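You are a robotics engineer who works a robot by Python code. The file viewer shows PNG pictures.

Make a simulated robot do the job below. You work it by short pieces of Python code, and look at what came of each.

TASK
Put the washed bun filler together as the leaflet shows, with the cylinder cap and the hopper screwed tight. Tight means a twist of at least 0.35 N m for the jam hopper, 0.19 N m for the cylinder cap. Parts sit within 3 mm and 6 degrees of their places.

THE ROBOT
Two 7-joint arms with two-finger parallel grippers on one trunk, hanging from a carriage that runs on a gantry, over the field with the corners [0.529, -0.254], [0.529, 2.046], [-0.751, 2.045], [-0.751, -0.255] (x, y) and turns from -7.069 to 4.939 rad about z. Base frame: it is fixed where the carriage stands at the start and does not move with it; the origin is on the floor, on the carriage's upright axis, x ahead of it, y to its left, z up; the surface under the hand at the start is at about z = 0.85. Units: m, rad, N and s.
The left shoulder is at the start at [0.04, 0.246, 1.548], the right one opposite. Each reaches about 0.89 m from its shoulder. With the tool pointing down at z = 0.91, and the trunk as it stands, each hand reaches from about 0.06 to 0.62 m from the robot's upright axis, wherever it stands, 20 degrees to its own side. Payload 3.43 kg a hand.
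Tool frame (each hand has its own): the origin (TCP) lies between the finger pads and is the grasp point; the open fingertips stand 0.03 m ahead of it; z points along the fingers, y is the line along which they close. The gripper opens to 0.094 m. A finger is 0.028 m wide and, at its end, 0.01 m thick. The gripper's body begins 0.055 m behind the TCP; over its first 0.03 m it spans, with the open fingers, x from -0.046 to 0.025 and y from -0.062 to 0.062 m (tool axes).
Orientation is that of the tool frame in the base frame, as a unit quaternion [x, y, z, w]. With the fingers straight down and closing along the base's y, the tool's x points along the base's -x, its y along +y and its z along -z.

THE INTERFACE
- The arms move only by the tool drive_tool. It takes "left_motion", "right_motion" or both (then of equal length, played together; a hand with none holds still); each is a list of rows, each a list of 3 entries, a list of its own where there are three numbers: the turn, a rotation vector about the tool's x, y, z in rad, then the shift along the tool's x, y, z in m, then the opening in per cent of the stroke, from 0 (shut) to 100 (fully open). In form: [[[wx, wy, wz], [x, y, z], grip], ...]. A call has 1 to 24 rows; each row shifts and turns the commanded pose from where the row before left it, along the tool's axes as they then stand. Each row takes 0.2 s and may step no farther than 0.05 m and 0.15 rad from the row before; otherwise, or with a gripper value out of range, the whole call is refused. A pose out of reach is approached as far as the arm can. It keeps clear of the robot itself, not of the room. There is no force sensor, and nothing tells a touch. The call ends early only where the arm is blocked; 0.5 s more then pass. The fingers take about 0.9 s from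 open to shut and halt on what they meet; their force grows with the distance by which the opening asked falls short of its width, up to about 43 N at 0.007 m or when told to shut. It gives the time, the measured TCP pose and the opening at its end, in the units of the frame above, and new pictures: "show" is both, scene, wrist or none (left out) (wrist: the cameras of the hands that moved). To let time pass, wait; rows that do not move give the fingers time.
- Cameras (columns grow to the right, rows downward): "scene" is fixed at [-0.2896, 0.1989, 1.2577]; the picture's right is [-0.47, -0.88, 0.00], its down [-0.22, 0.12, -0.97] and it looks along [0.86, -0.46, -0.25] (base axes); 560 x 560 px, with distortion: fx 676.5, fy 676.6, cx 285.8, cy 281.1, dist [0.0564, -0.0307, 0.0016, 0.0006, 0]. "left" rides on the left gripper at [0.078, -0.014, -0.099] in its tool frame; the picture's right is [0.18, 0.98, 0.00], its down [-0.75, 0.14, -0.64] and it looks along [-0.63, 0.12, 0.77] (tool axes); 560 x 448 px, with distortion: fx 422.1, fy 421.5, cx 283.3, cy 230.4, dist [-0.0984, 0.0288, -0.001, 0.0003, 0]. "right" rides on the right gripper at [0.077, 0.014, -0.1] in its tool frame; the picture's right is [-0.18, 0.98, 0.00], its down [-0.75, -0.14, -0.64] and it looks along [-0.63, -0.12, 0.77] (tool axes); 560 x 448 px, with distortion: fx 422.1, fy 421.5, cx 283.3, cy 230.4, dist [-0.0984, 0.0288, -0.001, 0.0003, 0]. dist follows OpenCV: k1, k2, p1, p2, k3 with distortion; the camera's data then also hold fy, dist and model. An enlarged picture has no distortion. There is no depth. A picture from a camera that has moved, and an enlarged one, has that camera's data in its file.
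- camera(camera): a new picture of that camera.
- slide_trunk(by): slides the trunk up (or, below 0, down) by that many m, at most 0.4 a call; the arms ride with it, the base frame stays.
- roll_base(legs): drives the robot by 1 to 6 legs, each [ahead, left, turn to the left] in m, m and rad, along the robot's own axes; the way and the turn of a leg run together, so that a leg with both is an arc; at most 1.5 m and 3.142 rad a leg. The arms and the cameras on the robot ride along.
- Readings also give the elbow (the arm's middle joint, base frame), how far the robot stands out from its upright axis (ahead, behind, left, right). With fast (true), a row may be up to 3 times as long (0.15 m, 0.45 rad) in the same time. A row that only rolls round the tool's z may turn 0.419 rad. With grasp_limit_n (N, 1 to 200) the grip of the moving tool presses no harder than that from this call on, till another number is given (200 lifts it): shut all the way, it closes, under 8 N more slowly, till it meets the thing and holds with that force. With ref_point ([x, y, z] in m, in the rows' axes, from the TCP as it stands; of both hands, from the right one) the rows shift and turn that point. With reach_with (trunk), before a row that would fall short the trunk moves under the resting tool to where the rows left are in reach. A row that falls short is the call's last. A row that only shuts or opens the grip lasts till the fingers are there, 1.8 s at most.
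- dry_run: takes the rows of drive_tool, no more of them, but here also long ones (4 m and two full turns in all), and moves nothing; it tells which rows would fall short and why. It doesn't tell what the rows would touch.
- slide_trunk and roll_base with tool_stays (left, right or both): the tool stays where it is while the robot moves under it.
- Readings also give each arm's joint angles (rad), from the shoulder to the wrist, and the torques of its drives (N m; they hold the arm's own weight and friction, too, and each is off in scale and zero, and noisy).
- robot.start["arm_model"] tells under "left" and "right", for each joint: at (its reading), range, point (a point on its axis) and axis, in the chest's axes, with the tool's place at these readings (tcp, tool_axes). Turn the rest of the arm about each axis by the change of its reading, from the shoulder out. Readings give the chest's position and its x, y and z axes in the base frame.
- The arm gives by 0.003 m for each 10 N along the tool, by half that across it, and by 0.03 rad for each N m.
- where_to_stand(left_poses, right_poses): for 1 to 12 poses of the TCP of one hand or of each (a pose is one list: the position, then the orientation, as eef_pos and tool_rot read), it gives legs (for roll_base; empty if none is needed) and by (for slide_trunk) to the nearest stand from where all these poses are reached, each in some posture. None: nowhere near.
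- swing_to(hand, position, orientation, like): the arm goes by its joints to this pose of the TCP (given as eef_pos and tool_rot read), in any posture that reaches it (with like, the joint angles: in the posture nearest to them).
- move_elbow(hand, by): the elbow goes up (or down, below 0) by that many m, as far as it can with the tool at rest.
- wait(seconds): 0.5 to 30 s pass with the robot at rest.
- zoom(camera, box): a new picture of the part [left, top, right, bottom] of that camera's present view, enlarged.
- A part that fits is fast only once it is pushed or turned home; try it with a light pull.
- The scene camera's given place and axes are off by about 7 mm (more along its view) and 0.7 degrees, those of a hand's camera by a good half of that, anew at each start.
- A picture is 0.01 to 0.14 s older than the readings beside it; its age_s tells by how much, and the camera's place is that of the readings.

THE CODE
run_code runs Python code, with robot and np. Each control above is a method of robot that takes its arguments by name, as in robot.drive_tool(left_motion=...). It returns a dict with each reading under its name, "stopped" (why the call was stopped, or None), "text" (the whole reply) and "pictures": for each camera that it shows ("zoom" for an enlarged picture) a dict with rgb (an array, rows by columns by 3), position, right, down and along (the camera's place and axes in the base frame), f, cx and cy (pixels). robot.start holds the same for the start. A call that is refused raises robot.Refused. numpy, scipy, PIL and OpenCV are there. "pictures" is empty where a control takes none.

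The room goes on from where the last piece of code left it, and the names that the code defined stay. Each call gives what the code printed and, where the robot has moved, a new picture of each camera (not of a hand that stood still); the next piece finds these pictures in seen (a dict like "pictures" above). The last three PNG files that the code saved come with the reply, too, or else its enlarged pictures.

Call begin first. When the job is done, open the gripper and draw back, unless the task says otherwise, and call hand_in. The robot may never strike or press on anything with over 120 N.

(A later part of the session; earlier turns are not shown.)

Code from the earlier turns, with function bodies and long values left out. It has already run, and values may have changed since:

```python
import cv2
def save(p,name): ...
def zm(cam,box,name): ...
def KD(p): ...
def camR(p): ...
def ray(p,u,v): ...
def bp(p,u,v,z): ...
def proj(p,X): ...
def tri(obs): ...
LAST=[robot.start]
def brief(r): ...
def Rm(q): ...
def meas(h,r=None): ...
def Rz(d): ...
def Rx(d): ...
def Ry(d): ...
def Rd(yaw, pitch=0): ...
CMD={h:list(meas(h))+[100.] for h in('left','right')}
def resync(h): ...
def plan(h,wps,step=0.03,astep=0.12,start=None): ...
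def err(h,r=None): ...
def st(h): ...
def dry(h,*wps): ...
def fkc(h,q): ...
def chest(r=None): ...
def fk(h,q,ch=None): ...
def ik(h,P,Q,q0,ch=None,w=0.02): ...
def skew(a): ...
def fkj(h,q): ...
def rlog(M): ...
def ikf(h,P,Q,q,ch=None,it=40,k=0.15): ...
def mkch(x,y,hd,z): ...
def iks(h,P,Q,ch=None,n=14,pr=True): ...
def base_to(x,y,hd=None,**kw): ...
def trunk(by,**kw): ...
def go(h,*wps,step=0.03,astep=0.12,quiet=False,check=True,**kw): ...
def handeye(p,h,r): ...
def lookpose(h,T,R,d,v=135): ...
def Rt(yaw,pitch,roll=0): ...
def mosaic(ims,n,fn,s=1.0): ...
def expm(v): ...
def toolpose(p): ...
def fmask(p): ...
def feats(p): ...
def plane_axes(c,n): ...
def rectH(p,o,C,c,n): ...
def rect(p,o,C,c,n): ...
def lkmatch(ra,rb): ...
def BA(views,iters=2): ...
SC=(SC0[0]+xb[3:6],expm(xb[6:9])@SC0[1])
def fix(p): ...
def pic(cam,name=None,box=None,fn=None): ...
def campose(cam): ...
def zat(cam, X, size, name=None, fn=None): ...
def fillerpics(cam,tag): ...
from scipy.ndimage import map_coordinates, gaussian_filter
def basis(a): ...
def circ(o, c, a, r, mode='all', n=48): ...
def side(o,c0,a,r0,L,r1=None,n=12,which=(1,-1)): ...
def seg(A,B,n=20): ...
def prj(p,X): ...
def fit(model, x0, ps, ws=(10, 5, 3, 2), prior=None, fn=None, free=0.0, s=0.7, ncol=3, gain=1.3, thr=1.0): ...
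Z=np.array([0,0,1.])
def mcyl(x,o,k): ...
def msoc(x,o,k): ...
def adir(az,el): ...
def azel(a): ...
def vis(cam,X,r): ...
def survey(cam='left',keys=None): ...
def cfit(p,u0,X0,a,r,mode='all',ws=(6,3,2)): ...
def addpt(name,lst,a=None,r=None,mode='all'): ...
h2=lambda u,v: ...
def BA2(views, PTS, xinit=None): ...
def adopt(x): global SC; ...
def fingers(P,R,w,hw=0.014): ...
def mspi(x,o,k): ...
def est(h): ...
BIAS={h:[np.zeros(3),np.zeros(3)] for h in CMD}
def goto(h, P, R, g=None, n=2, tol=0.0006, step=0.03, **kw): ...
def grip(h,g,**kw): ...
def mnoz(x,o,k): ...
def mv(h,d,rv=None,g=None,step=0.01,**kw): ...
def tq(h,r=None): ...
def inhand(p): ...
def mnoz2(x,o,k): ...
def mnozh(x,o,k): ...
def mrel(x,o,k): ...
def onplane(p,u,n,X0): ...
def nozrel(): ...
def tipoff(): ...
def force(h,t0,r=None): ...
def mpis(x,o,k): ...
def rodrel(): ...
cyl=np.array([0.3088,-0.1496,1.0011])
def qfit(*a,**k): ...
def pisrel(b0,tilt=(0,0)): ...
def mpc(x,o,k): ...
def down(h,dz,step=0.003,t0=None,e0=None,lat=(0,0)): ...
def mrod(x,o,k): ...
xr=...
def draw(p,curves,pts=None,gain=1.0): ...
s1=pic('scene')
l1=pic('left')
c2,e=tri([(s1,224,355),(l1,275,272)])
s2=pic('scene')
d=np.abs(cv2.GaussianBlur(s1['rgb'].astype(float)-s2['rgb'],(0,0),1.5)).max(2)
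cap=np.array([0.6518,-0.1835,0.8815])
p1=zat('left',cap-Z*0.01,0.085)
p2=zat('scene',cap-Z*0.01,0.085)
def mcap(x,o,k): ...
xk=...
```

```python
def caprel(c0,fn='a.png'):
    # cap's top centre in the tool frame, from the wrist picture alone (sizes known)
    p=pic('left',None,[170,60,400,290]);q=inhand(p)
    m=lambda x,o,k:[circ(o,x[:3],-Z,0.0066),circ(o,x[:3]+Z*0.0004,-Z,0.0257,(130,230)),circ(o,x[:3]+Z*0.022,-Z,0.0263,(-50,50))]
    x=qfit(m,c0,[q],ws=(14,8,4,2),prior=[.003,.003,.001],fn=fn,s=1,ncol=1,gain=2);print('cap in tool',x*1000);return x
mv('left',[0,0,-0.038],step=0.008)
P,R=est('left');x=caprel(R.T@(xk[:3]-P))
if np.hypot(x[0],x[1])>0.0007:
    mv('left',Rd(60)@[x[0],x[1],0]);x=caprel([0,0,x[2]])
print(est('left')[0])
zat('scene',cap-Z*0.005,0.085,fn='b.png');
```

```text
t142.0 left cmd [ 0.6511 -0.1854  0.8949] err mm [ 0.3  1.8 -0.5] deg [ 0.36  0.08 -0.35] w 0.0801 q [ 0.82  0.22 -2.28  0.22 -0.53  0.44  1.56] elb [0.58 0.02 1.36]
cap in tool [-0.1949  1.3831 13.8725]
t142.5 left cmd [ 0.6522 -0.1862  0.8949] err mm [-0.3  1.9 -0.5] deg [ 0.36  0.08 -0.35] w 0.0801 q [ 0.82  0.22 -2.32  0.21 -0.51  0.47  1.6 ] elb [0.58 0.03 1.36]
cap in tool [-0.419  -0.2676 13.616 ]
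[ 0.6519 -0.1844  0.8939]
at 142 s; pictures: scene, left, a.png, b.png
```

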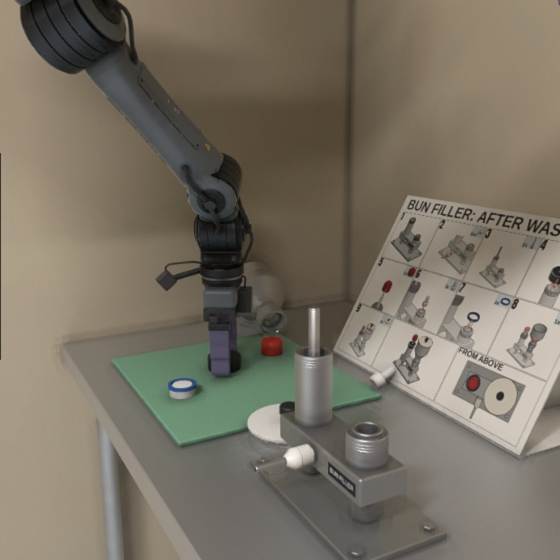

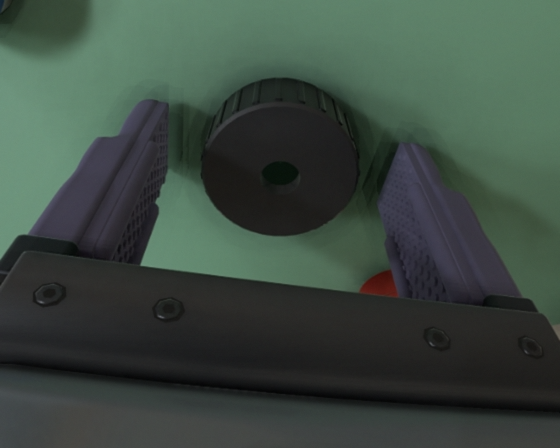

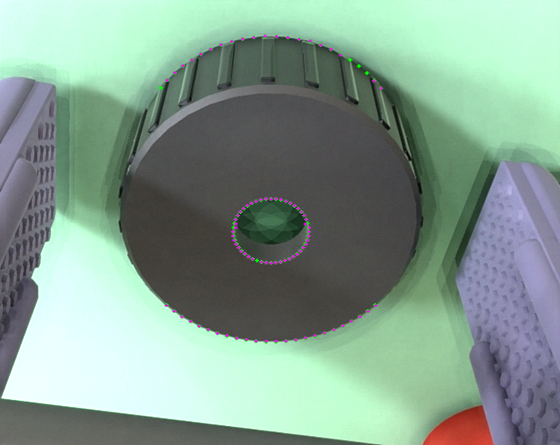

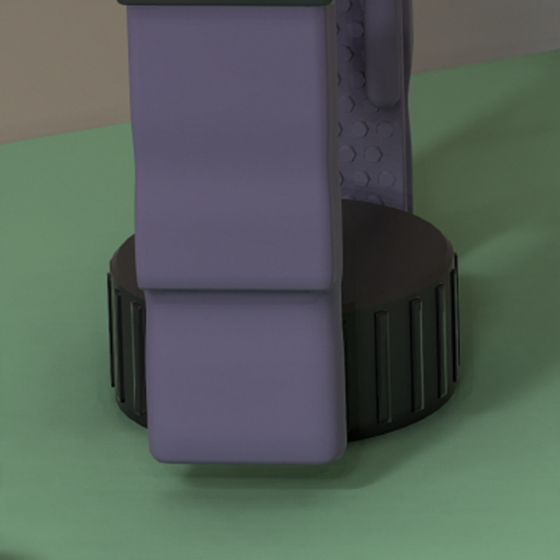

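```python
grip('left',63)
grip('left',0,grasp_limit_n=12)
grip('left',0,grasp_limit_n=200)
mv('left',[0,0,0.02],step=0.005)
ch=caprel([0,0,0.0136],fn=None)
rodt=np.array([0.3085,-0.1498,1.0515])
go('left',([0.63,-0.18,1.12],Rd(60)),([cyl[0],cyl[1],1.12],Rd(60)))
goto('left',rodt+Z*0.043,Rd(60),tol=0.0012,n=1,step=0.01)
ch=caprel(ch,fn=None)
pic('left',None,[170,0,400,260],'a.png');zat('scene',rodt+Z*0.0,0.10,fn='b.png');
```

```text
grip 0.0594 None
grip 0.0516 None
grip 0.0511 None
t146.4 left cmd [ 0.6522 -0.1862  0.9149] err mm [-0.1  2.2 -0.8] deg [ 0.26  0.02 -0.35] w 0.0511 q [ 0.89  0.39 -1.99  0.5  -0.67  0.18  1.36] elb [0.63 0.01 1.39]
cap in tool [-0.4217  0.1429 13.6212]
t150.4 left cmd [ 0.3088 -0.1496  1.12  ] err mm [-0.1  2.2  0.1] deg [ 0.06 -0.1  -0.25] w 0.0511 q [ 1.18  0.2  -1.72  1.4  -1.27 -0.34  2.19] elb [ 0.56 -0.06  1.47]
t152.1 left at [ 0.3077 -0.1489  1.0945] off [-0.8  0.9  0. ] [-0.03 -0.01  0.28] bias [ 1.2  2.1 -0.6] w 0.0511 q [ 1.15  0.18 -1.76  1.31 -1.21 -0.34  2.14] elb [ 0.55 -0.05  1.46]
cap in tool [-0.4087  0.1226 13.6696]
at 152 s; pictures: scene, left, a.png, b.png
```

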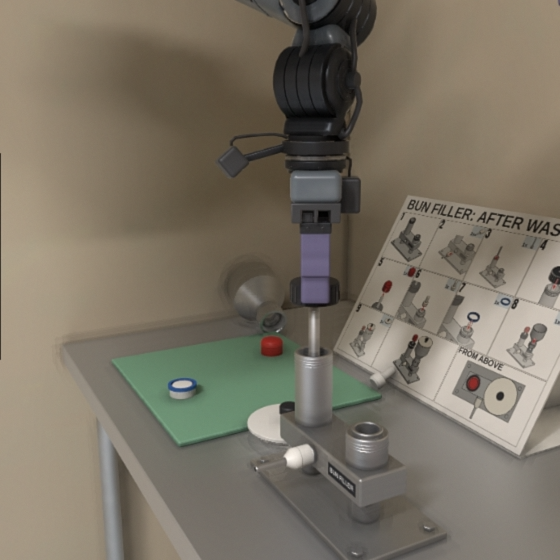

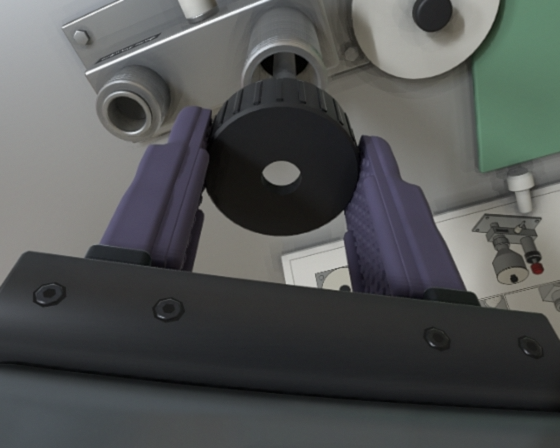

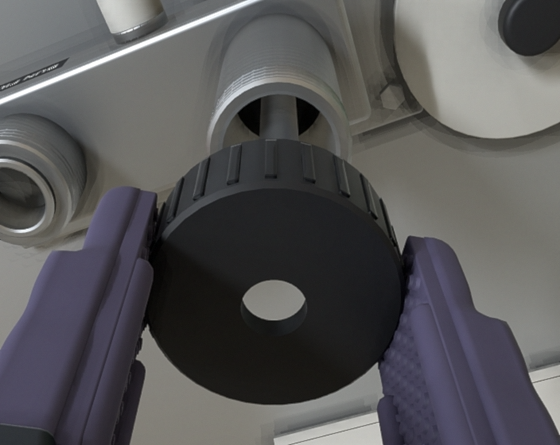

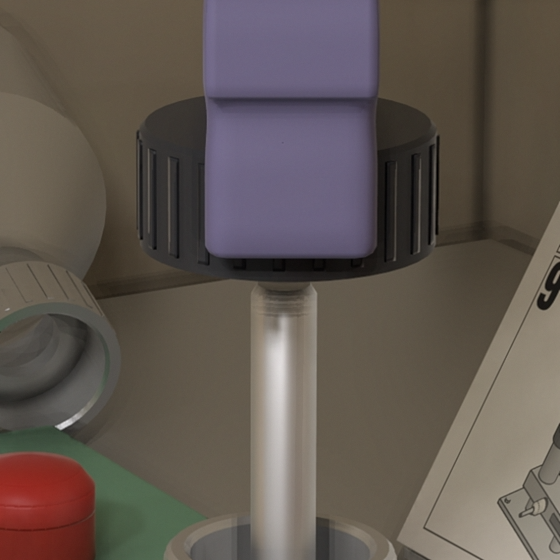

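```python
SR=np.array([SC[1][0,0],SC[1][1,0],0]);SR/=np.linalg.norm(SR)
def scene_lat(c0,r,L,size=0.08,ws=(12,6,3),at=None,p=None):
    # lateral place (along the scene's right) of an upright cylinder's side lines
    p=p or zat('scene',c0 if at is None else at,size);d=c0-SC[0];u=np.cross(d,Z);u/=np.linalg.norm(u)
    m=lambda x,o,k:[side(o,c0+u*x[0],Z,x[1],L)]
    x=qfit(m,[0,r],[p],ws=ws,prior=[.003,.001]);return x[0],x[1],u,draw(p,m(x,p['position'],0),gain=1.5)
def wrist_lat(c0,r,L,box,ws=(12,6,3),h='left'):
    p=pic(h,None,box);P,R=p['tool'];u=R[:,1]
    m=lambda x,o,k:[side(o,c0+u*x[0],Z,x[1],L)]
    x=qfit(m,[0,r],[p],ws=ws,prior=[.003,.001]);c=c0+u*x[0]
    # point of the axis, slid along the line of sight to the tool's x=0 plane
    return R.T@(c-P),x[1],draw(p,m(x,p['position'],0),gain=1.8)
mv('left',[0.0004,0.0006,-0.019],step=0.004)
P,R=est('left');cc=P+R@ch
a,ra,u,im1=scene_lat(np.r_[cyl[:2],cc[2]-0.018],0.027,0.012)
b,rb,u,im2=scene_lat(np.r_[cyl[:2],1.012],0.006,0.014)
print('cap',a*1000,ra,'rod',b*1000,rb,u,'cap top z',cc[2])
w,rw,im3=wrist_lat(cyl-Z*0.05,0.0205,0.035,[220,0,350,104]);print('cyl in tool',w*1000,rw)
p=pic('left',None,[250,148,315,200])
mosaic([im1,im2,im3,np.clip(p['rgb']*2.,0,255).astype(np.uint8)],2,'a.png',0.9)
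```

```text
t153.5 left cmd [ 0.3077 -0.1513  1.0761] err mm [ 0.5  2.4 -1.6] deg [ 0.15 -0.13 -0.01] w 0.0511 q [ 1.12  0.16 -1.77  1.26 -1.17 -0.34  2.1 ] elb [ 0.55 -0.05  1.45]
cap -0.35158763206631855 0.02643421453692095 rod 0.5866525832240059 0.0059287818911866515 [-0.5023 -0.8647  0.    ] cap top z 1.060271721920518
cyl in tool [ -0.5688   1.7796 122.8438] 0.020466644177669673
at 154 s; pictures: scene, left, a.png
```

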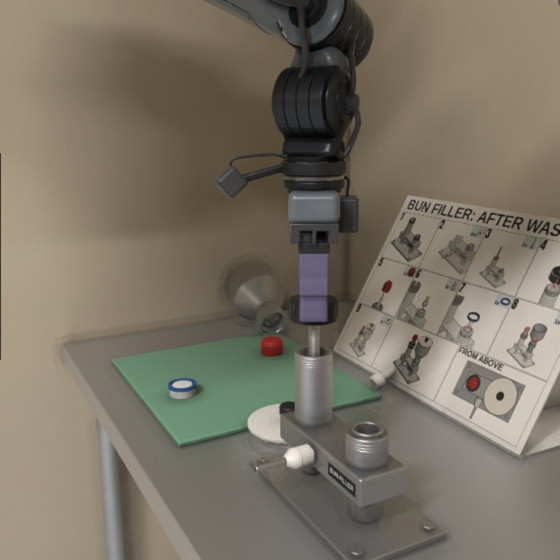

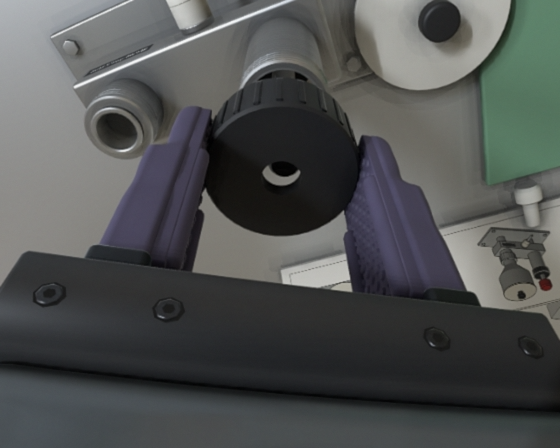

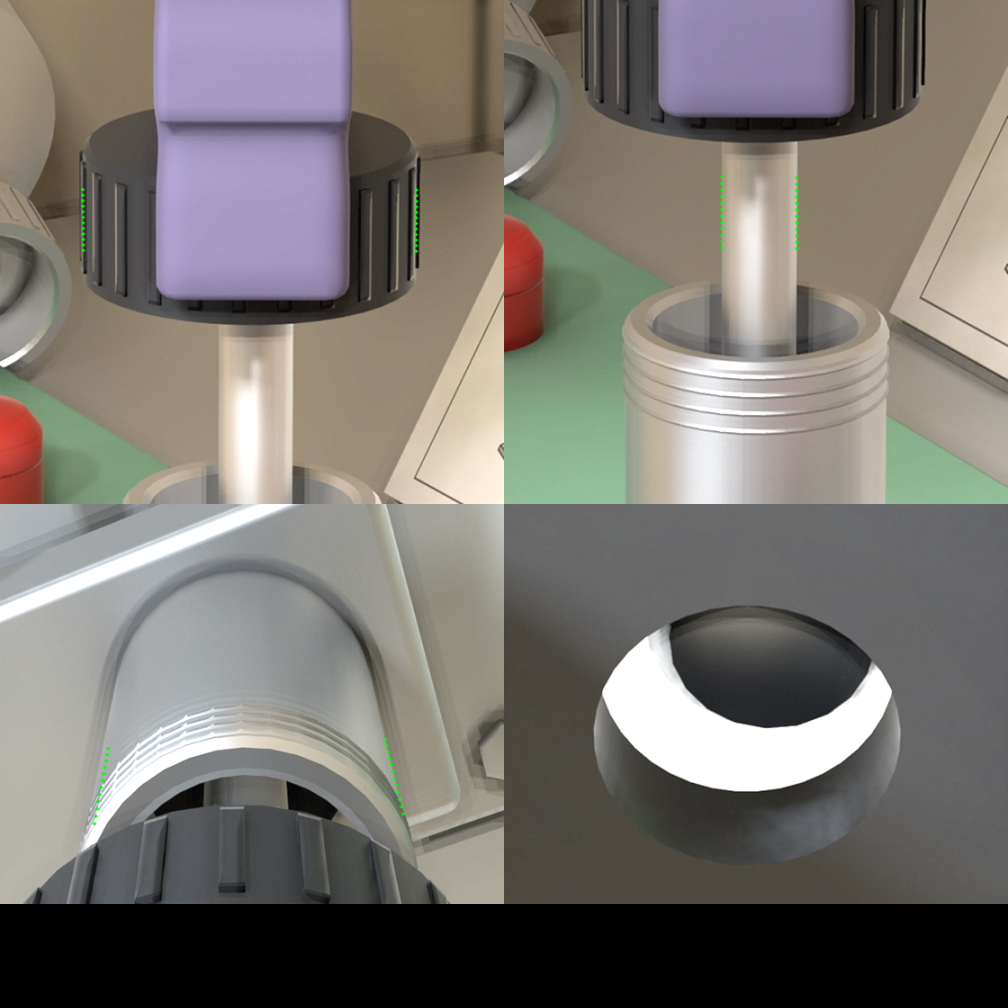

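```python
mv('left',[0.0003,-0.0012,-0.001],step=0.002)
t0p=tq('left');e0=est('left')[0]-CMD['left'][0];print(e0)
p=pic('left',None,[250,148,315,200]);ims=[np.clip(p['rgb']*2.,0,255).astype(np.uint8)]
for dz in(0.003,0.003,0.003,0.004,0.008,0.012):
    lag,F=down('left',dz,0.002,t0p,e0)
    if lag[2]>3.0: break
P,R=est('left');cc=P+R@ch
a,ra,u,im1=scene_lat(np.r_[cyl[:2],cc[2]-0.018],0.0265,0.012)
b,rb,u,im2=scene_lat(np.r_[cyl[:2],0.962],0.0205,0.014)
print('cap',a*1000,ra,'cyl',b*1000,rb,'cap top z',cc[2])
mosaic(ims+[im1,im2],3,'a.png',0.9)
```

```text
t154.0 left cmd [ 0.308  -0.1525  1.0751] err mm [ 0.8  2.1 -1.6] deg [ 0.15 -0.13 -0.01] w 0.0511 q [ 1.12  0.16 -1.77  1.25 -1.17 -0.34  2.1 ] elb [ 0.55 -0.05  1.45]
[ 0.0007  0.0027 -0.0015]
z 1.0706 xy [ 0.3088 -0.1503] lag [ 0.1 -0.6  0.1] F [-0.1  0.7  1.4] w 0.0511
z 1.0687 xy [ 0.3079 -0.1502] lag [-0.8 -0.5  1.2] F [-0.3  0.4  2. ] w 0.0511
z 1.0655 xy [ 0.3074 -0.15  ] lag [-1.3 -0.2  0.9] F [-0.1  0.6  1.4] w 0.0511
z 1.0615 xy [ 0.3082 -0.1504] lag [-0.5 -0.7  1. ] F [-0.4  0.7  2. ] w 0.0511
z 1.0537 xy [ 0.3086 -0.1503] lag [-0.1 -0.5  1.2] F [-0.3 -0.2  1. ] w 0.0511
z 1.0402 xy [ 0.3088 -0.1503] lag [ 0.1 -0.5 -0.3] F [-0.4  0.2  0.2] w 0.0511
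cap 1.0251072641767875 0.0265680850299749 cyl -0.051754192532588957 0.020844484145870246 cap top z 1.0265428064866355
at 160 s; pictures: scene, left, a.png
```

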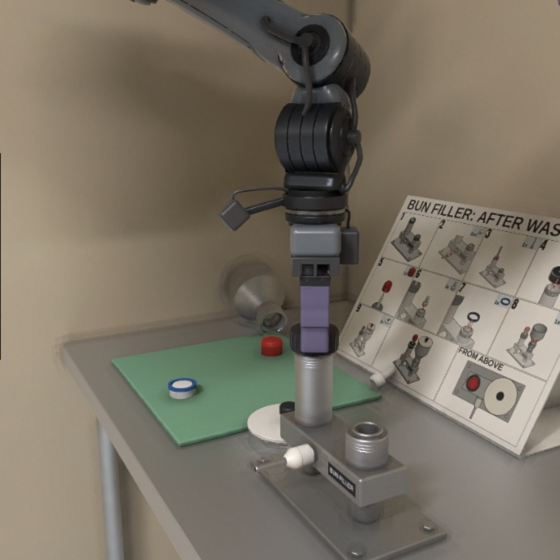

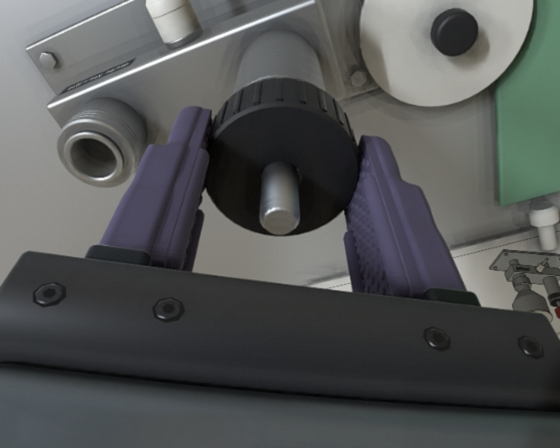

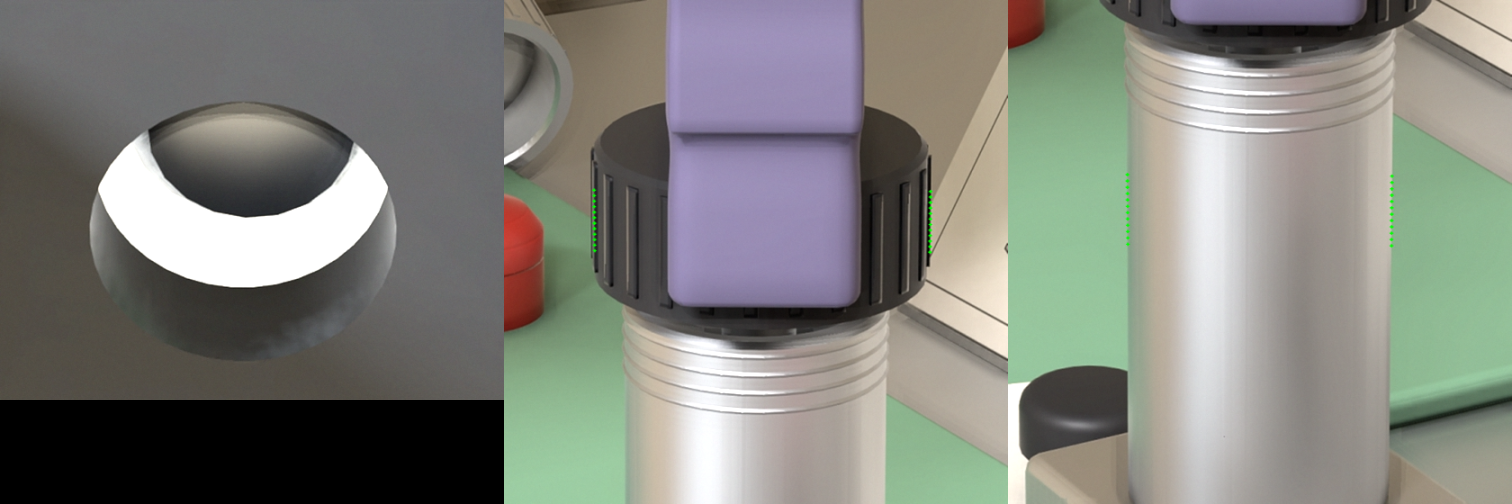

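```python
lag,F=down('left',0.001,0.002,t0p,e0,lat=(0.0004,0.0007))
for i in range(9):
    lag,F=down('left',0.003,0.0015,t0p,e0)
    if lag[2]>2.8: break
P,R=est('left');cc=P+R@ch;print('cap top',cc,'tq',tq('left'))
zat('scene',cyl,0.08,fn='a.png');
```

```text
z 1.0393 xy [ 0.308  -0.1503] lag [-1.1 -1.3 -0.3] F [-0.4  0.1  1.2] w 0.0511
z 1.0367 xy [ 0.3078 -0.1494] lag [-1.3 -0.4  0.2] F [-0.3  0.8  0.3] w 0.0511
z 1.0334 xy [ 0.308  -0.1496] lag [-1.1 -0.6 -0.1] F [-0.9  0.4  1.1] w 0.0511
z 1.0308 xy [ 0.3077 -0.1499] lag [-1.5 -0.8  0.3] F [-0.4 -0.2 -0.3] w 0.0511
z 1.0283 xy [ 0.3092 -0.1492] lag [ 0.1 -0.1  0.8] F [-2.9  0.4 -0.3] w 0.0509
z 1.0284 xy [ 0.3092 -0.1492] lag [ 0.  -0.2  3.8] F [-3.5 -2.3 -9. ] w 0.0509
cap top [ 0.3091 -0.1496  1.0147] tq [10.86 -2.4   5.41  0.58  1.12 -0.08 -0.01]
at 163 s; pictures: scene, left, a.png
```

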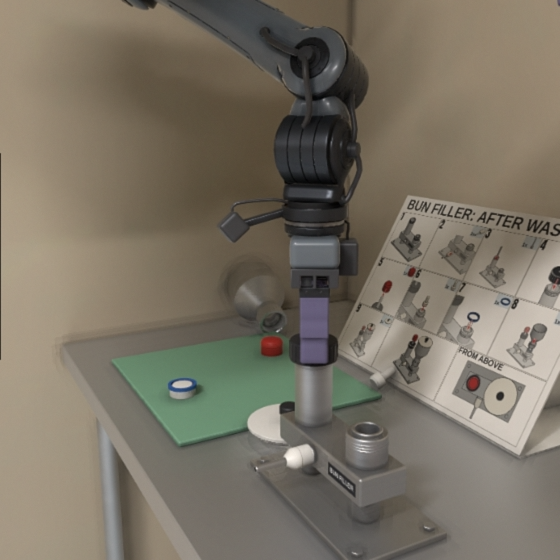

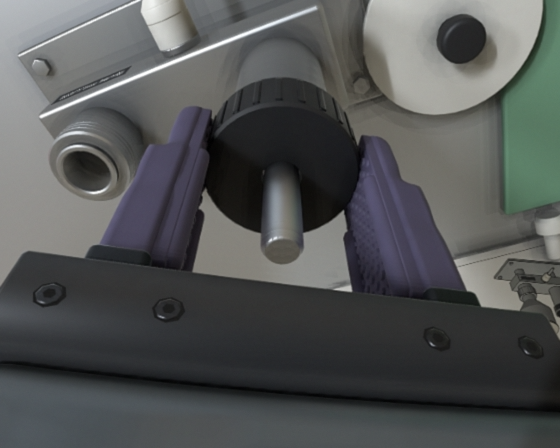

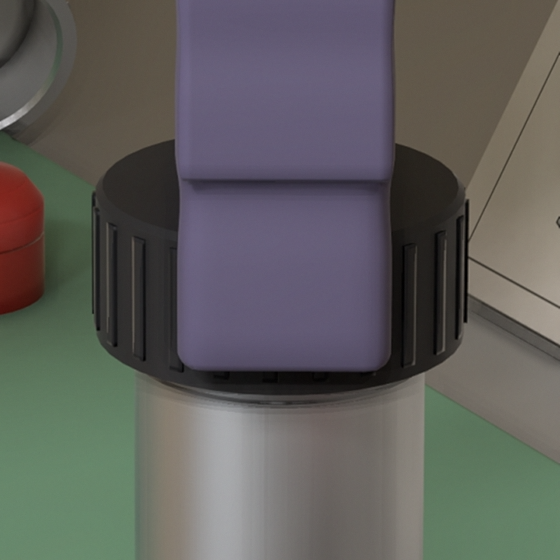

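```python
grip('left',0,grasp_limit_n=18)
mv('left',[0,0,0.0015],quiet=True)
TURN=[0.0]
def screw(h,deg,dz=0.0,centre=None,astep=0.09):
    p,R,g=CMD[h];Q=Rz(-deg)
    n=max(1,int(np.ceil(abs(np.radians(deg))/astep)));wps=[]
    for i in range(1,n+1):
        Qi=Rz(-deg*i/n);pi=p if centre is None else centre+Qi@(p-centre)
        wps.append((pi-Z*dz*i/n,Qi@R))
    go(h,*wps,astep=astep+0.01,quiet=True);TURN[0]+=deg
    P,Rr=est(h);a=np.degrees(rlog(Rr@CMD[h][1].T));e=(P-CMD[h][0])*1000;t=tq(h)
    print('turn %4.0f z %.4f'%(TURN[0],P[2]),'e',np.round(e,1),'ang',np.round(a,2),'t7 %.2f'%t[6],'q7 %.2f'%LAST[0][h+'_joint angles'][6],'w',LAST[0][h+'_gripper_width'])
    return e,a,t
for i in range(12):
    e,a,t=screw('left',10,0.0001)
    if abs(t[6])>0.35 or a[2]>1.2: break
zat('scene',cyl,0.08,fn='a.png');
```

```text
grip 0.0512 None
turn   10 z 1.0284 e [0.7 2.9 1. ] ang [ 0.15 -0.14  0.21] t7 0.05 q7 1.87 w 0.0513
turn   20 z 1.0288 e [0.7 2.6 1.5] ang [ 0.08 -0.26 -0.08] t7 0.01 q7 1.72 w 0.0513
turn   30 z 1.0283 e [0.9 2.8 1. ] ang [ 0.07 -0.24  0.07] t7 0.06 q7 1.57 w 0.0513
turn   40 z 1.0278 e [0.6 2.9 0.6] ang [ 0.05 -0.15  0.24] t7 0.06 q7 1.43 w 0.0512
turn   50 z 1.0281 e [1.  2.8 1. ] ang [-0.01 -0.12 -0.06] t7 0.10 q7 1.30 w 0.0512
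turn   60 z 1.0277 e [0.4 3.  0.7] ang [ 0.03 -0.19 -0.07] t7 0.11 q7 1.15 w 0.0512
turn   70 z 1.0275 e [0.  1.6 0.6] ang [-0.03 -0.17 -0.09] t7 -0.08 q7 1.00 w 0.0512
turn   80 z 1.0274 e [0.  1.3 0.6] ang [-0.1  -0.19 -0.08] t7 -0.07 q7 0.83 w 0.0512
turn   90 z 1.0276 e [-0.3  2.4  0.9] ang [-0.17 -0.19 -0.22] t7 -0.01 q7 0.67 w 0.0512
turn  100 z 1.0276 e [0.9 1.8 1.1] ang [-0.03  0.16 -0.11] t7 0.03 q7 0.48 w 0.0512
turn  110 z 1.0272 e [0.9 1.4 0.8] ang [-0.06  0.16 -0.16] t7 -0.07 q7 0.31 w 0.0512
turn  120 z 1.0276 e [0.5 1.7 1.3] ang [ 0.09  0.22 -0.22] t7 0.08 q7 0.12 w 0.0512
at 173 s; pictures: scene, left, a.png
```

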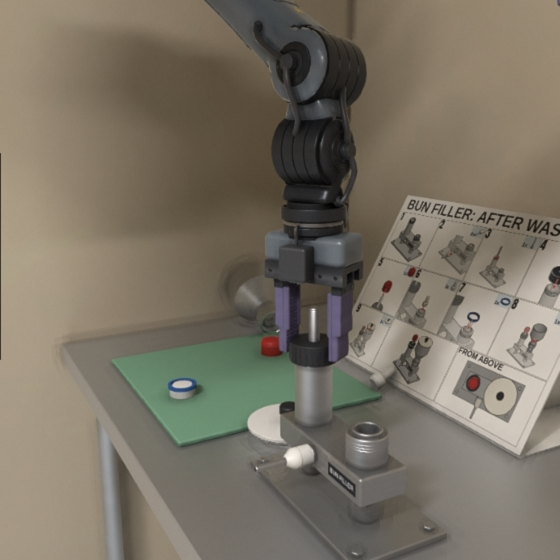

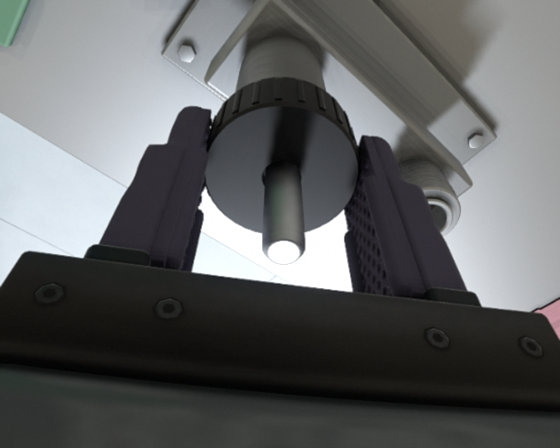

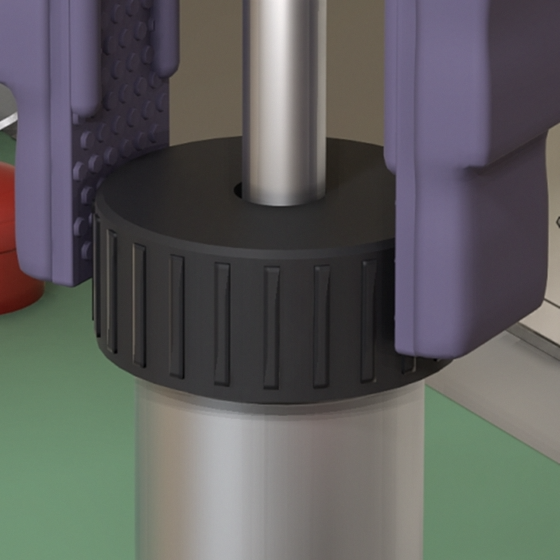

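```python
for i in range(17):
    e,a,t=screw('left',10,0.0001)
    if abs(t[6])>0.3 or a[2]>1.0 or LAST[0]['left_joint angles'][6]<-2.75: break
zat('scene',cyl,0.08,fn='a.png');
```

```text
turn  130 z 1.0269 e [0.5 1.4 0.7] ang [ 0.02  0.25 -0.14] t7 0.02 q7 -0.06 w 0.0512
turn  140 z 1.0278 e [0.4 1.4 1.7] ang [ 0.24  0.27 -0.05] t7 0.00 q7 -0.20 w 0.0512
turn  150 z 1.0281 e [0.4 0.9 2. ] ang [ 0.2   0.21 -0.22] t7 -0.08 q7 -0.37 w 0.0512
turn  160 z 1.0269 e [-0.2  1.6  0.9] ang [ 0.03  0.07 -0.16] t7 0.08 q7 -0.56 w 0.0512
turn  170 z 1.0272 e [-0.3  1.   1.4] ang [ 0.17  0.2  -0.02] t7 0.06 q7 -0.74 w 0.0512
turn  180 z 1.0268 e [-0.5  0.8  1.1] ang [ 0.12  0.13 -0.2 ] t7 0.00 q7 -0.92 w 0.0512
turn  190 z 1.0269 e [-0.4  0.9  1.2] ang [ 0.07  0.13 -0.2 ] t7 0.02 q7 -1.10 w 0.0511
turn  200 z 1.0267 e [0.5 0.4 1.1] ang [0.18 0.13 0.18] t7 0.09 q7 -1.26 w 0.0511
turn  210 z 1.0268 e [-0.   0.1  1.3] ang [ 0.28 -0.05 -0.11] t7 0.02 q7 -1.45 w 0.0511
turn  220 z 1.0270 e [1.2 2.3 1.6] ang [ 0.05  0.26 -0.13] t7 0.09 q7 -1.60 w 0.0511
turn  230 z 1.0269 e [0.7 2.4 1.7] ang [0.07 0.24 0.02] t7 0.00 q7 -1.78 w 0.0511
turn  240 z 1.0268 e [0.3 2.1 1.6] ang [ 0.16  0.15 -0.25] t7 0.02 q7 -1.96 w 0.0511
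turn  250 z 1.0265 e [0.1 2.2 1.5] ang [ 0.13  0.17 -0.01] t7 0.08 q7 -2.14 w 0.0511
turn  260 z 1.0265 e [0.6 2.8 1.5] ang [ 0.04  0.03 -0.11] t7 0.12 q7 -2.31 w 0.0511
turn  270 z 1.0266 e [0.9 2.4 1.8] ang [0.01 0.1  0.09] t7 0.11 q7 -2.44 w 0.0511
turn  280 z 1.0265 e [0.5 2.8 1.7] ang [ 0.16  0.04 -0.04] t7 0.04 q7 -2.58 w 0.0511
turn  290 z 1.0262 e [0.3 2.2 1.5] ang [0.11 0.07 0.12] t7 0.09 q7 -2.72 w 0.0511
at 187 s; pictures: scene, left, a.png
```

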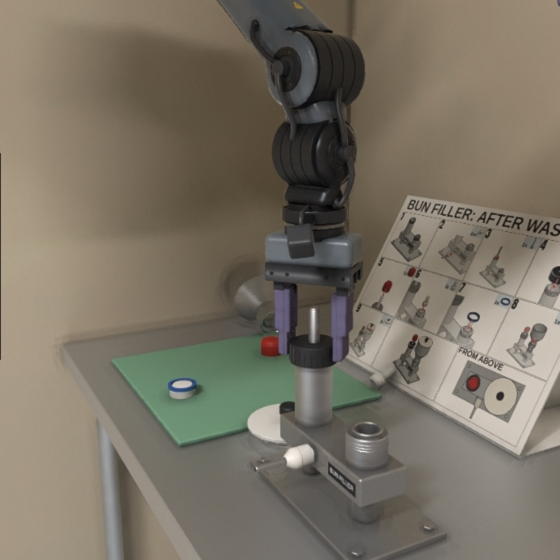

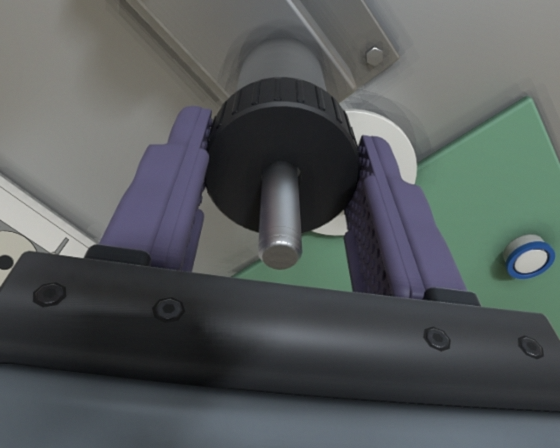

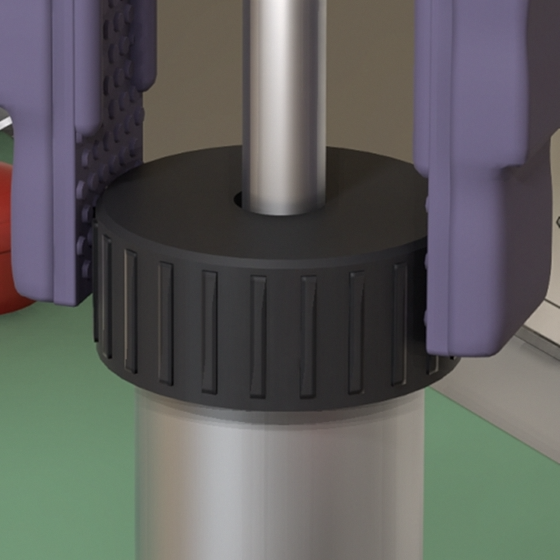

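```python
mv('left',[0,0,0.002],quiet=True)
grip('left',72)
def spin(h,deg,centre=None):
    p,R,g=CMD[h];n=int(np.ceil(abs(deg)/15));go(h,*[((p if centre is None else centre+Rz(deg*i/n)@(p-centre)),Rz(deg*i/n)@R) for i in range(1,n+1)],astep=0.3)
spin('left',290)
P,R=est('left');print(P)
p=pic('left',None,[170,60,400,290]);q=inhand(p)
m=lambda x,o,k:[circ(o,x[:3]+Z*0.0004,-Z,0.0257,(110,150)),circ(o,x[:3]+Z*0.0004,-Z,0.0257,(210,250)),circ(o,x[:3]+Z*0.022,-Z,0.0263,(-50,50))]
x=qfit(m,ch,[q],ws=(14,8,4,2),prior=[.003,.003,.001],fn='a.png',s=1,ncol=1,gain=2);print('cap in tool',x*1000)
```

```text
grip 0.0682 None
t192.3 left cmd [ 0.3084 -0.1518  1.0267] err mm [2.1 2.2 1. ] deg [ 0.18  0.28 -0.11] w 0.0682 q [ 0.59  0.1  -0.93  1.05 -1.22 -1.01  1.44] elb [0.53 0.05 1.34]
[ 0.31   -0.1493  1.0271]
cap in tool [-0.8666  0.1334 15.1004]
at 192 s; pictures: scene, left, a.png
```

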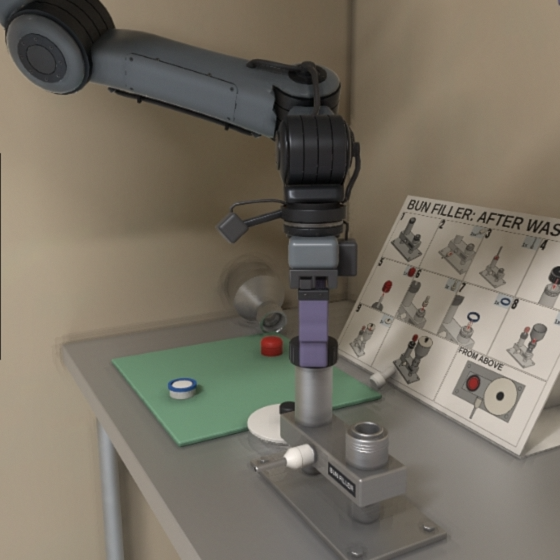

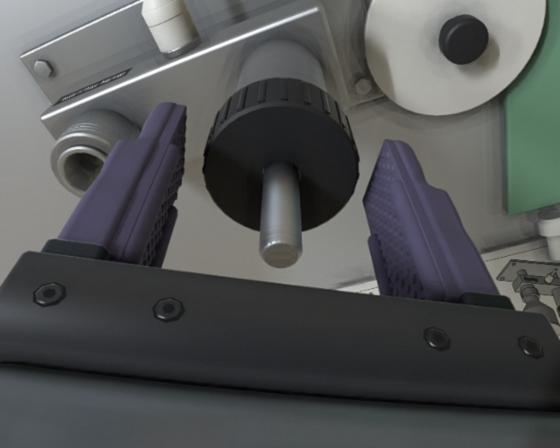

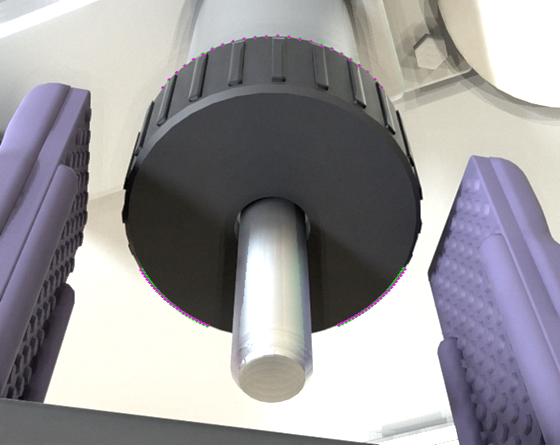

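```python
mv('left',Rd(60)@[-0.0008,0,0.002],quiet=True)
grip('left',58);grip('left',0,grasp_limit_n=18)
mv('left',[0,0,-0.001],quiet=True)
for i in range(24):
    e,a,t=screw('left',10,0.00008)
    if abs(t[6]-0.06)>0.25 or a[2]>0.8 or LAST[0]['left_joint angles'][6]<-2.7: break
zat('scene',cyl,0.08,fn='a.png');
```

```text
grip 0.0563 None
grip 0.052 None
turn  300 z 1.0254 e [1.1 3.  1.8] ang [ 0.21  0.13 -0.36] t7 0.23 q7 1.31 w 0.052
turn  310 z 1.0259 e [1.1 3.  2.4] ang [ 0.14  0.09 -0.01] t7 0.06 q7 1.18 w 0.052
turn  320 z 1.0259 e [1.1 2.9 2.5] ang [ 0.27  0.05 -0.25] t7 0.06 q7 1.03 w 0.052
turn  330 z 1.0255 e [0.1 3.5 2.2] ang [ 0.18 -0.    0.15] t7 0.03 q7 0.90 w 0.052
turn  340 z 1.0254 e [0.5 3.4 2.2] ang [ 0.22  0.02 -0.12] t7 0.05 q7 0.75 w 0.052
turn  350 z 1.0253 e [1.2 3.6 2.1] ang [ 0.21 -0.07  0.21] t7 -0.02 q7 0.61 w 0.052
turn  360 z 1.0255 e [0.8 3.3 2.4] ang [ 0.24 -0.01  0.06] t7 0.02 q7 0.46 w 0.052
turn  370 z 1.0254 e [1.  3.  2.4] ang [ 0.23  0.07 -0.28] t7 -0.02 q7 0.31 w 0.052
turn  380 z 1.0249 e [0.5 2.6 2. ] ang [ 0.23 -0.02 -0.07] t7 -0.05 q7 0.16 w 0.052
turn  390 z 1.0247 e [0.6 3.1 1.8] ang [ 0.25 -0.08  0.14] t7 0.04 q7 0.02 w 0.052
turn  400 z 1.0241 e [0.9 3.2 1.3] ang [ 0.25 -0.13 -0.05] t7 -0.01 q7 -0.13 w 0.052
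turn  410 z 1.0251 e [0.5 3.1 2.4] ang [ 0.1  -0.21 -0.17] t7 0.07 q7 -0.28 w 0.052
turn  420 z 1.0244 e [1.1 2.8 1.8] ang [ 0.27 -0.16  0.07] t7 0.00 q7 -0.42 w 0.052
turn  430 z 1.0247 e [1.  3.3 2.1] ang [ 0.19 -0.2   0.  ] t7 0.00 q7 -0.57 w 0.052
turn  440 z 1.0246 e [0.5 3.  2.2] ang [ 0.01 -0.28  0.15] t7 0.08 q7 -0.72 w 0.052
turn  450 z 1.0248 e [1.2 2.4 2.4] ang [ 0.03 -0.24  0.3 ] t7 0.05 q7 -0.86 w 0.052
turn  460 z 1.0245 e [1.1 2.5 2.2] ang [-0.23 -0.17 -0.15] t7 -0.03 q7 -1.01 w 0.052
turn  470 z 1.0248 e [0.9 2.9 2.5] ang [-0.04 -0.12  0.01] t7 0.11 q7 -1.16 w 0.0519
turn  480 z 1.0243 e [1.3 2.5 2.2] ang [-0.22 -0.03 -0.25] t7 -0.05 q7 -1.31 w 0.0519
turn  490 z 1.0245 e [1.  2.9 2.4] ang [-0.12 -0.16  0.07] t7 0.04 q7 -1.45 w 0.0519
turn  500 z 1.0242 e [0.8 2.6 2.2] ang [-0.21 -0.03 -0.22] t7 0.01 q7 -1.60 w 0.0519
turn  510 z 1.0240 e [0.9 2.6 2.1] ang [-0.12  0.09 -0.15] t7 0.06 q7 -1.74 w 0.0519
turn  520 z 1.0238 e [0.5 3.  2. ] ang [-0.24  0.01 -0.15] t7 0.02 q7 -1.88 w 0.0519
turn  530 z 1.0245 e [0.4 2.6 2.8] ang [-0.2   0.02 -0.22] t7 0.03 q7 -2.03 w 0.0519
at 212 s; pictures: scene, left, a.png
```

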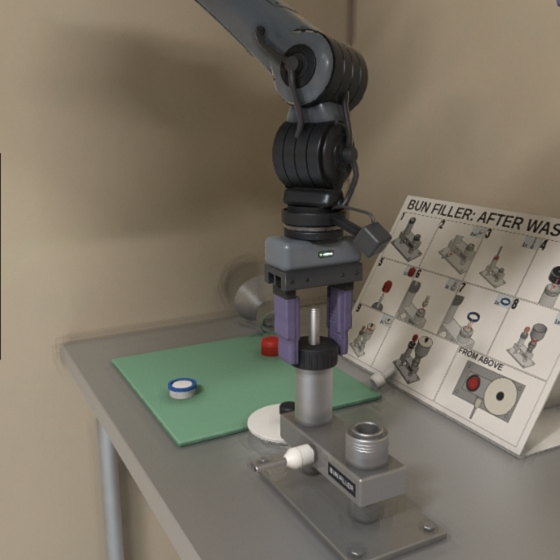

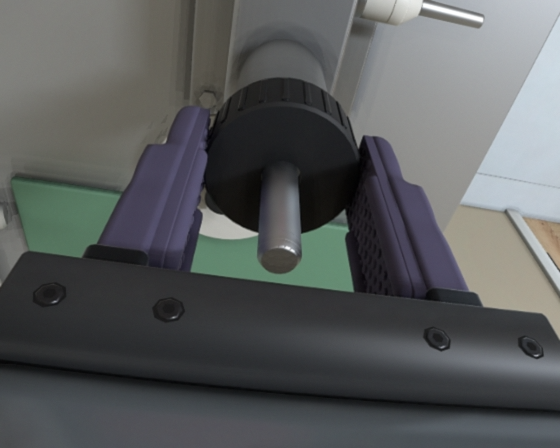

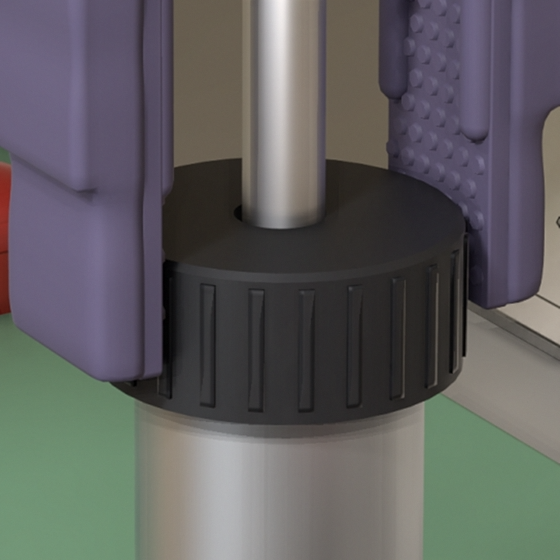

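```python
def yaw(h): return np.degrees(np.arctan2(CMD[h][1][1,0],CMD[h][1][0,0]))
def regrip_cap(back):
    mv('left',[0,0,0.002],quiet=True);grip('left',72);spin('left',back)
    q=inhand(pic('left',None,[170,60,400,290]))
    x=qfit(m_cap,ch,[q],ws=(14,8,4,2),prior=[.003,.003,.001]);print('cap in tool',x*1000)
    mv('left',CMD['left'][1]@[x[0]+0.0004,x[1],x[2]-0.0135],quiet=True)
    grip('left',58);grip('left',0,grasp_limit_n=18)
m_cap=m
regrip_cap(260)
for i in range(26):
    e,a,t=screw('left',10,0.00008)
    if abs(t[6]-0.04)>0.25 or a[2]>0.8 or LAST[0]['left_joint angles'][6]<-2.6: break
zat('scene',cyl,0.08,fn='a.png');
```

```text
grip 0.068 None
t217.6 left cmd [ 0.308  -0.1524  1.0237] err mm [-0.4  1.   4.4] deg [0.1  0.18 0.24] w 0.068 q [ 0.56  0.08 -0.86  1.04 -1.22 -1.07  1.74] elb [0.52 0.05 1.33]
cap in tool [ 1.2548  0.8842 17.0158]
grip 0.0559 None
grip 0.0525 None
turn  540 z 1.0243 e [-0.8  1.9  4.1] ang [0.11 0.15 0.07] t7 0.05 q7 1.59 w 0.0525
turn  550 z 1.0236 e [-0.6  2.   3.6] ang [ 0.12  0.16 -0.01] t7 -0.06 q7 1.46 w 0.0525
turn  560 z 1.0238 e [-0.3  1.8  3.8] ang [ 0.12  0.08 -0.09] t7 -0.04 q7 1.32 w 0.0525
turn  570 z 1.0243 e [0.3 1.9 4.4] ang [ 0.1  -0.02 -0.25] t7 0.04 q7 1.18 w 0.0525
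turn  580 z 1.0240 e [0.1 1.9 4.2] ang [ 0.13 -0.08  0.17] t7 0.07 q7 1.04 w 0.0525
turn  590 z 1.0237 e [0.5 2.  3.9] ang [ 0.09 -0.04  0.1 ] t7 0.00 q7 0.90 w 0.0525
turn  600 z 1.0234 e [0.5 1.7 3.8] ang [ 0.17 -0.07 -0.07] t7 0.08 q7 0.75 w 0.0525
turn  610 z 1.0243 e [0.4 1.5 4.7] ang [ 0.02 -0.02  0.  ] t7 0.01 q7 0.61 w 0.0525
turn  620 z 1.0236 e [0.7 1.2 4.1] ang [ 0.07 -0.09 -0.14] t7 0.03 q7 0.46 w 0.0525
turn  630 z 1.0234 e [1.  1.2 4. ] ang [ 0.04 -0.04  0.24] t7 0.06 q7 0.32 w 0.0525
turn  640 z 1.0234 e [0.7 1.  4.1] ang [-0.01 -0.08  0.19] t7 -0.01 q7 0.17 w 0.0525
turn  650 z 1.0230 e [0.6 0.3 3.7] ang [ 0.   -0.07 -0.22] t7 -0.01 q7 0.01 w 0.0525
turn  660 z 1.0226 e [0.  0.6 3.4] ang [-0.11 -0.12 -0.26] t7 0.09 q7 -0.13 w 0.0525
turn  670 z 1.0232 e [0.3 0.5 4.1] ang [-0.1  -0.06 -0.26] t7 0.02 q7 -0.26 w 0.0525
turn  680 z 1.0227 e [0.2 0.7 3.7] ang [-0.14 -0.08 -0.16] t7 0.02 q7 -0.41 w 0.0525
turn  690 z 1.0228 e [0.5 0.1 3.9] ang [-0.04 -0.   -0.14] t7 -0.01 q7 -0.56 w 0.0527
turn  700 z 1.0222 e [0.1 0.7 3.3] ang [-0.36 -0.01  0.04] t7 -0.05 q7 -0.70 w 0.0522
turn  710 z 1.0225 e [0.  0.7 3.7] ang [-0.1   0.25  0.48] t7 -0.23 q7 -0.84 w 0.0529
at 234 s; pictures: scene, left, a.png
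```

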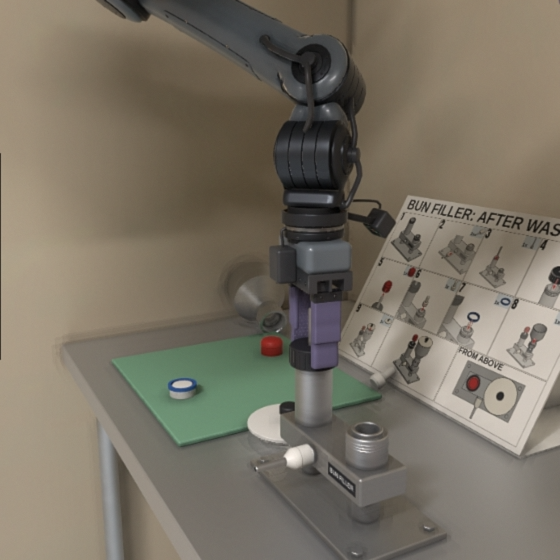

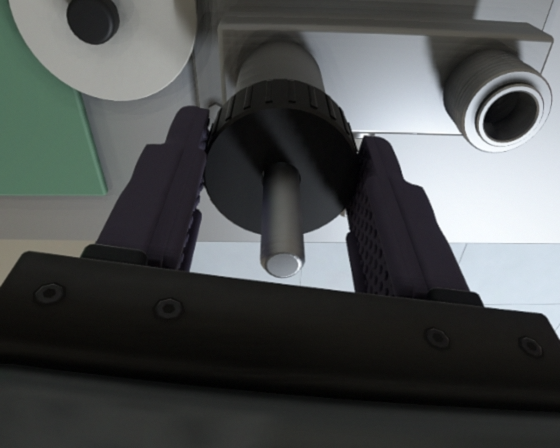

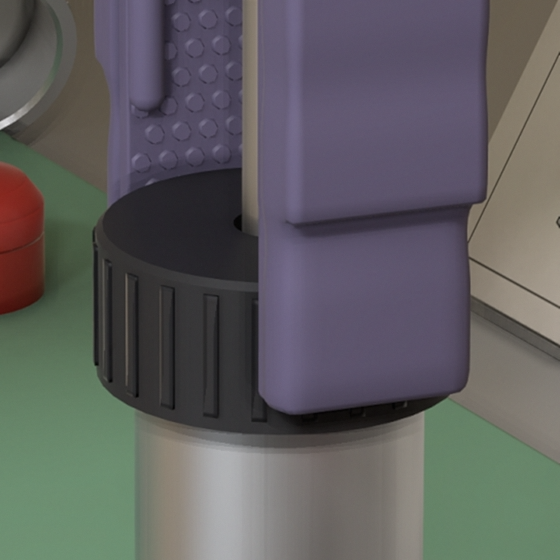

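```python
def ribs(c,R,z0,z1,rng=(-65,-15),size=0.08,p=None):
    p=p or zat('scene',np.r_[c[:2],(z0+z1)/2],size);d=SC[0]-c;az=np.arctan2(d[1],d[0])
    t=np.radians(np.arange(rng[0],rng[1],0.1));g=p['rgb'].astype(float).mean(2);V=0
    for z in np.linspace(z0,z1,20):
        u=prj(p,np.c_[c[0]+R*np.cos(az+t),c[1]+R*np.sin(az+t),np.full(len(t),z)]);V=V+map_coordinates(g,[u[:,1],u[:,0]],order=1)
    V=V/20;V=V-gaussian_filter(V,30);return V,p
def ribshift(V0,V1,mx=75):
    # degrees clockwise (seen from above) from V0 to V1
    n=len(V0);ss=np.arange(-mx,mx+1);c=[np.corrcoef(V0[max(0,s):n+min(0,s)],V1[max(0,-s):n+min(0,-s)])[0,1] for s in ss];i=int(np.argmax(c));return ss[i]*0.1,c[i]
V0,p=ribs(cyl,0.0266,0.991,1.003)
grip('left',0,grasp_limit_n=35)
for i in range(6):
    e,a,t=screw('left',3,0)
    V1,p=ribs(cyl,0.0266,0.991,1.003);print('     cap turned',ribshift(V0,V1));V0=V1
    if t[6]<-0.5: break
save(p,'a.png')
```

```text
grip 0.0523 None
turn  713 z 1.0224 e [-0.5  0.4  3.7] ang [-0.16  0.26  0.25] t7 -0.18 q7 -0.89 w 0.0523
     cap turned (np.float64(3.1), np.float64(0.9690781710454))
turn  716 z 1.0227 e [-0.4  0.6  4. ] ang [-0.22  0.32  0.47] t7 -0.27 q7 -0.93 w 0.0523
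     cap turned (np.float64(2.7), np.float64(0.9858401582846323))
turn  719 z 1.0233 e [-0.3  0.8  4.5] ang [-0.29  0.43  0.62] t7 -0.14 q7 -0.97 w 0.0523
     cap turned (np.float64(2.9000000000000004), np.float64(0.9694809368414312))
turn  722 z 1.0227 e [-0.1  0.7  3.9] ang [-0.21  0.35  0.56] t7 -0.25 q7 -1.02 w 0.0523
     cap turned (np.float64(3.2), np.float64(0.8180241965610645))
turn  725 z 1.0233 e [-0.8  1.7  4.5] ang [-0.22  0.49  1.08] t7 -0.47 q7 -1.05 w 0.0523
     cap turned (np.float64(0.2), np.float64(0.5183052125408095))
turn  728 z 1.0234 e [-0.7  2.4  4.6] ang [0.05 0.18 0.65] t7 -0.27 q7 -1.10 w 0.0514
     cap turned (np.float64(6.4), np.float64(0.4720706139103088))
at 238 s; pictures: scene, left, a.png
```

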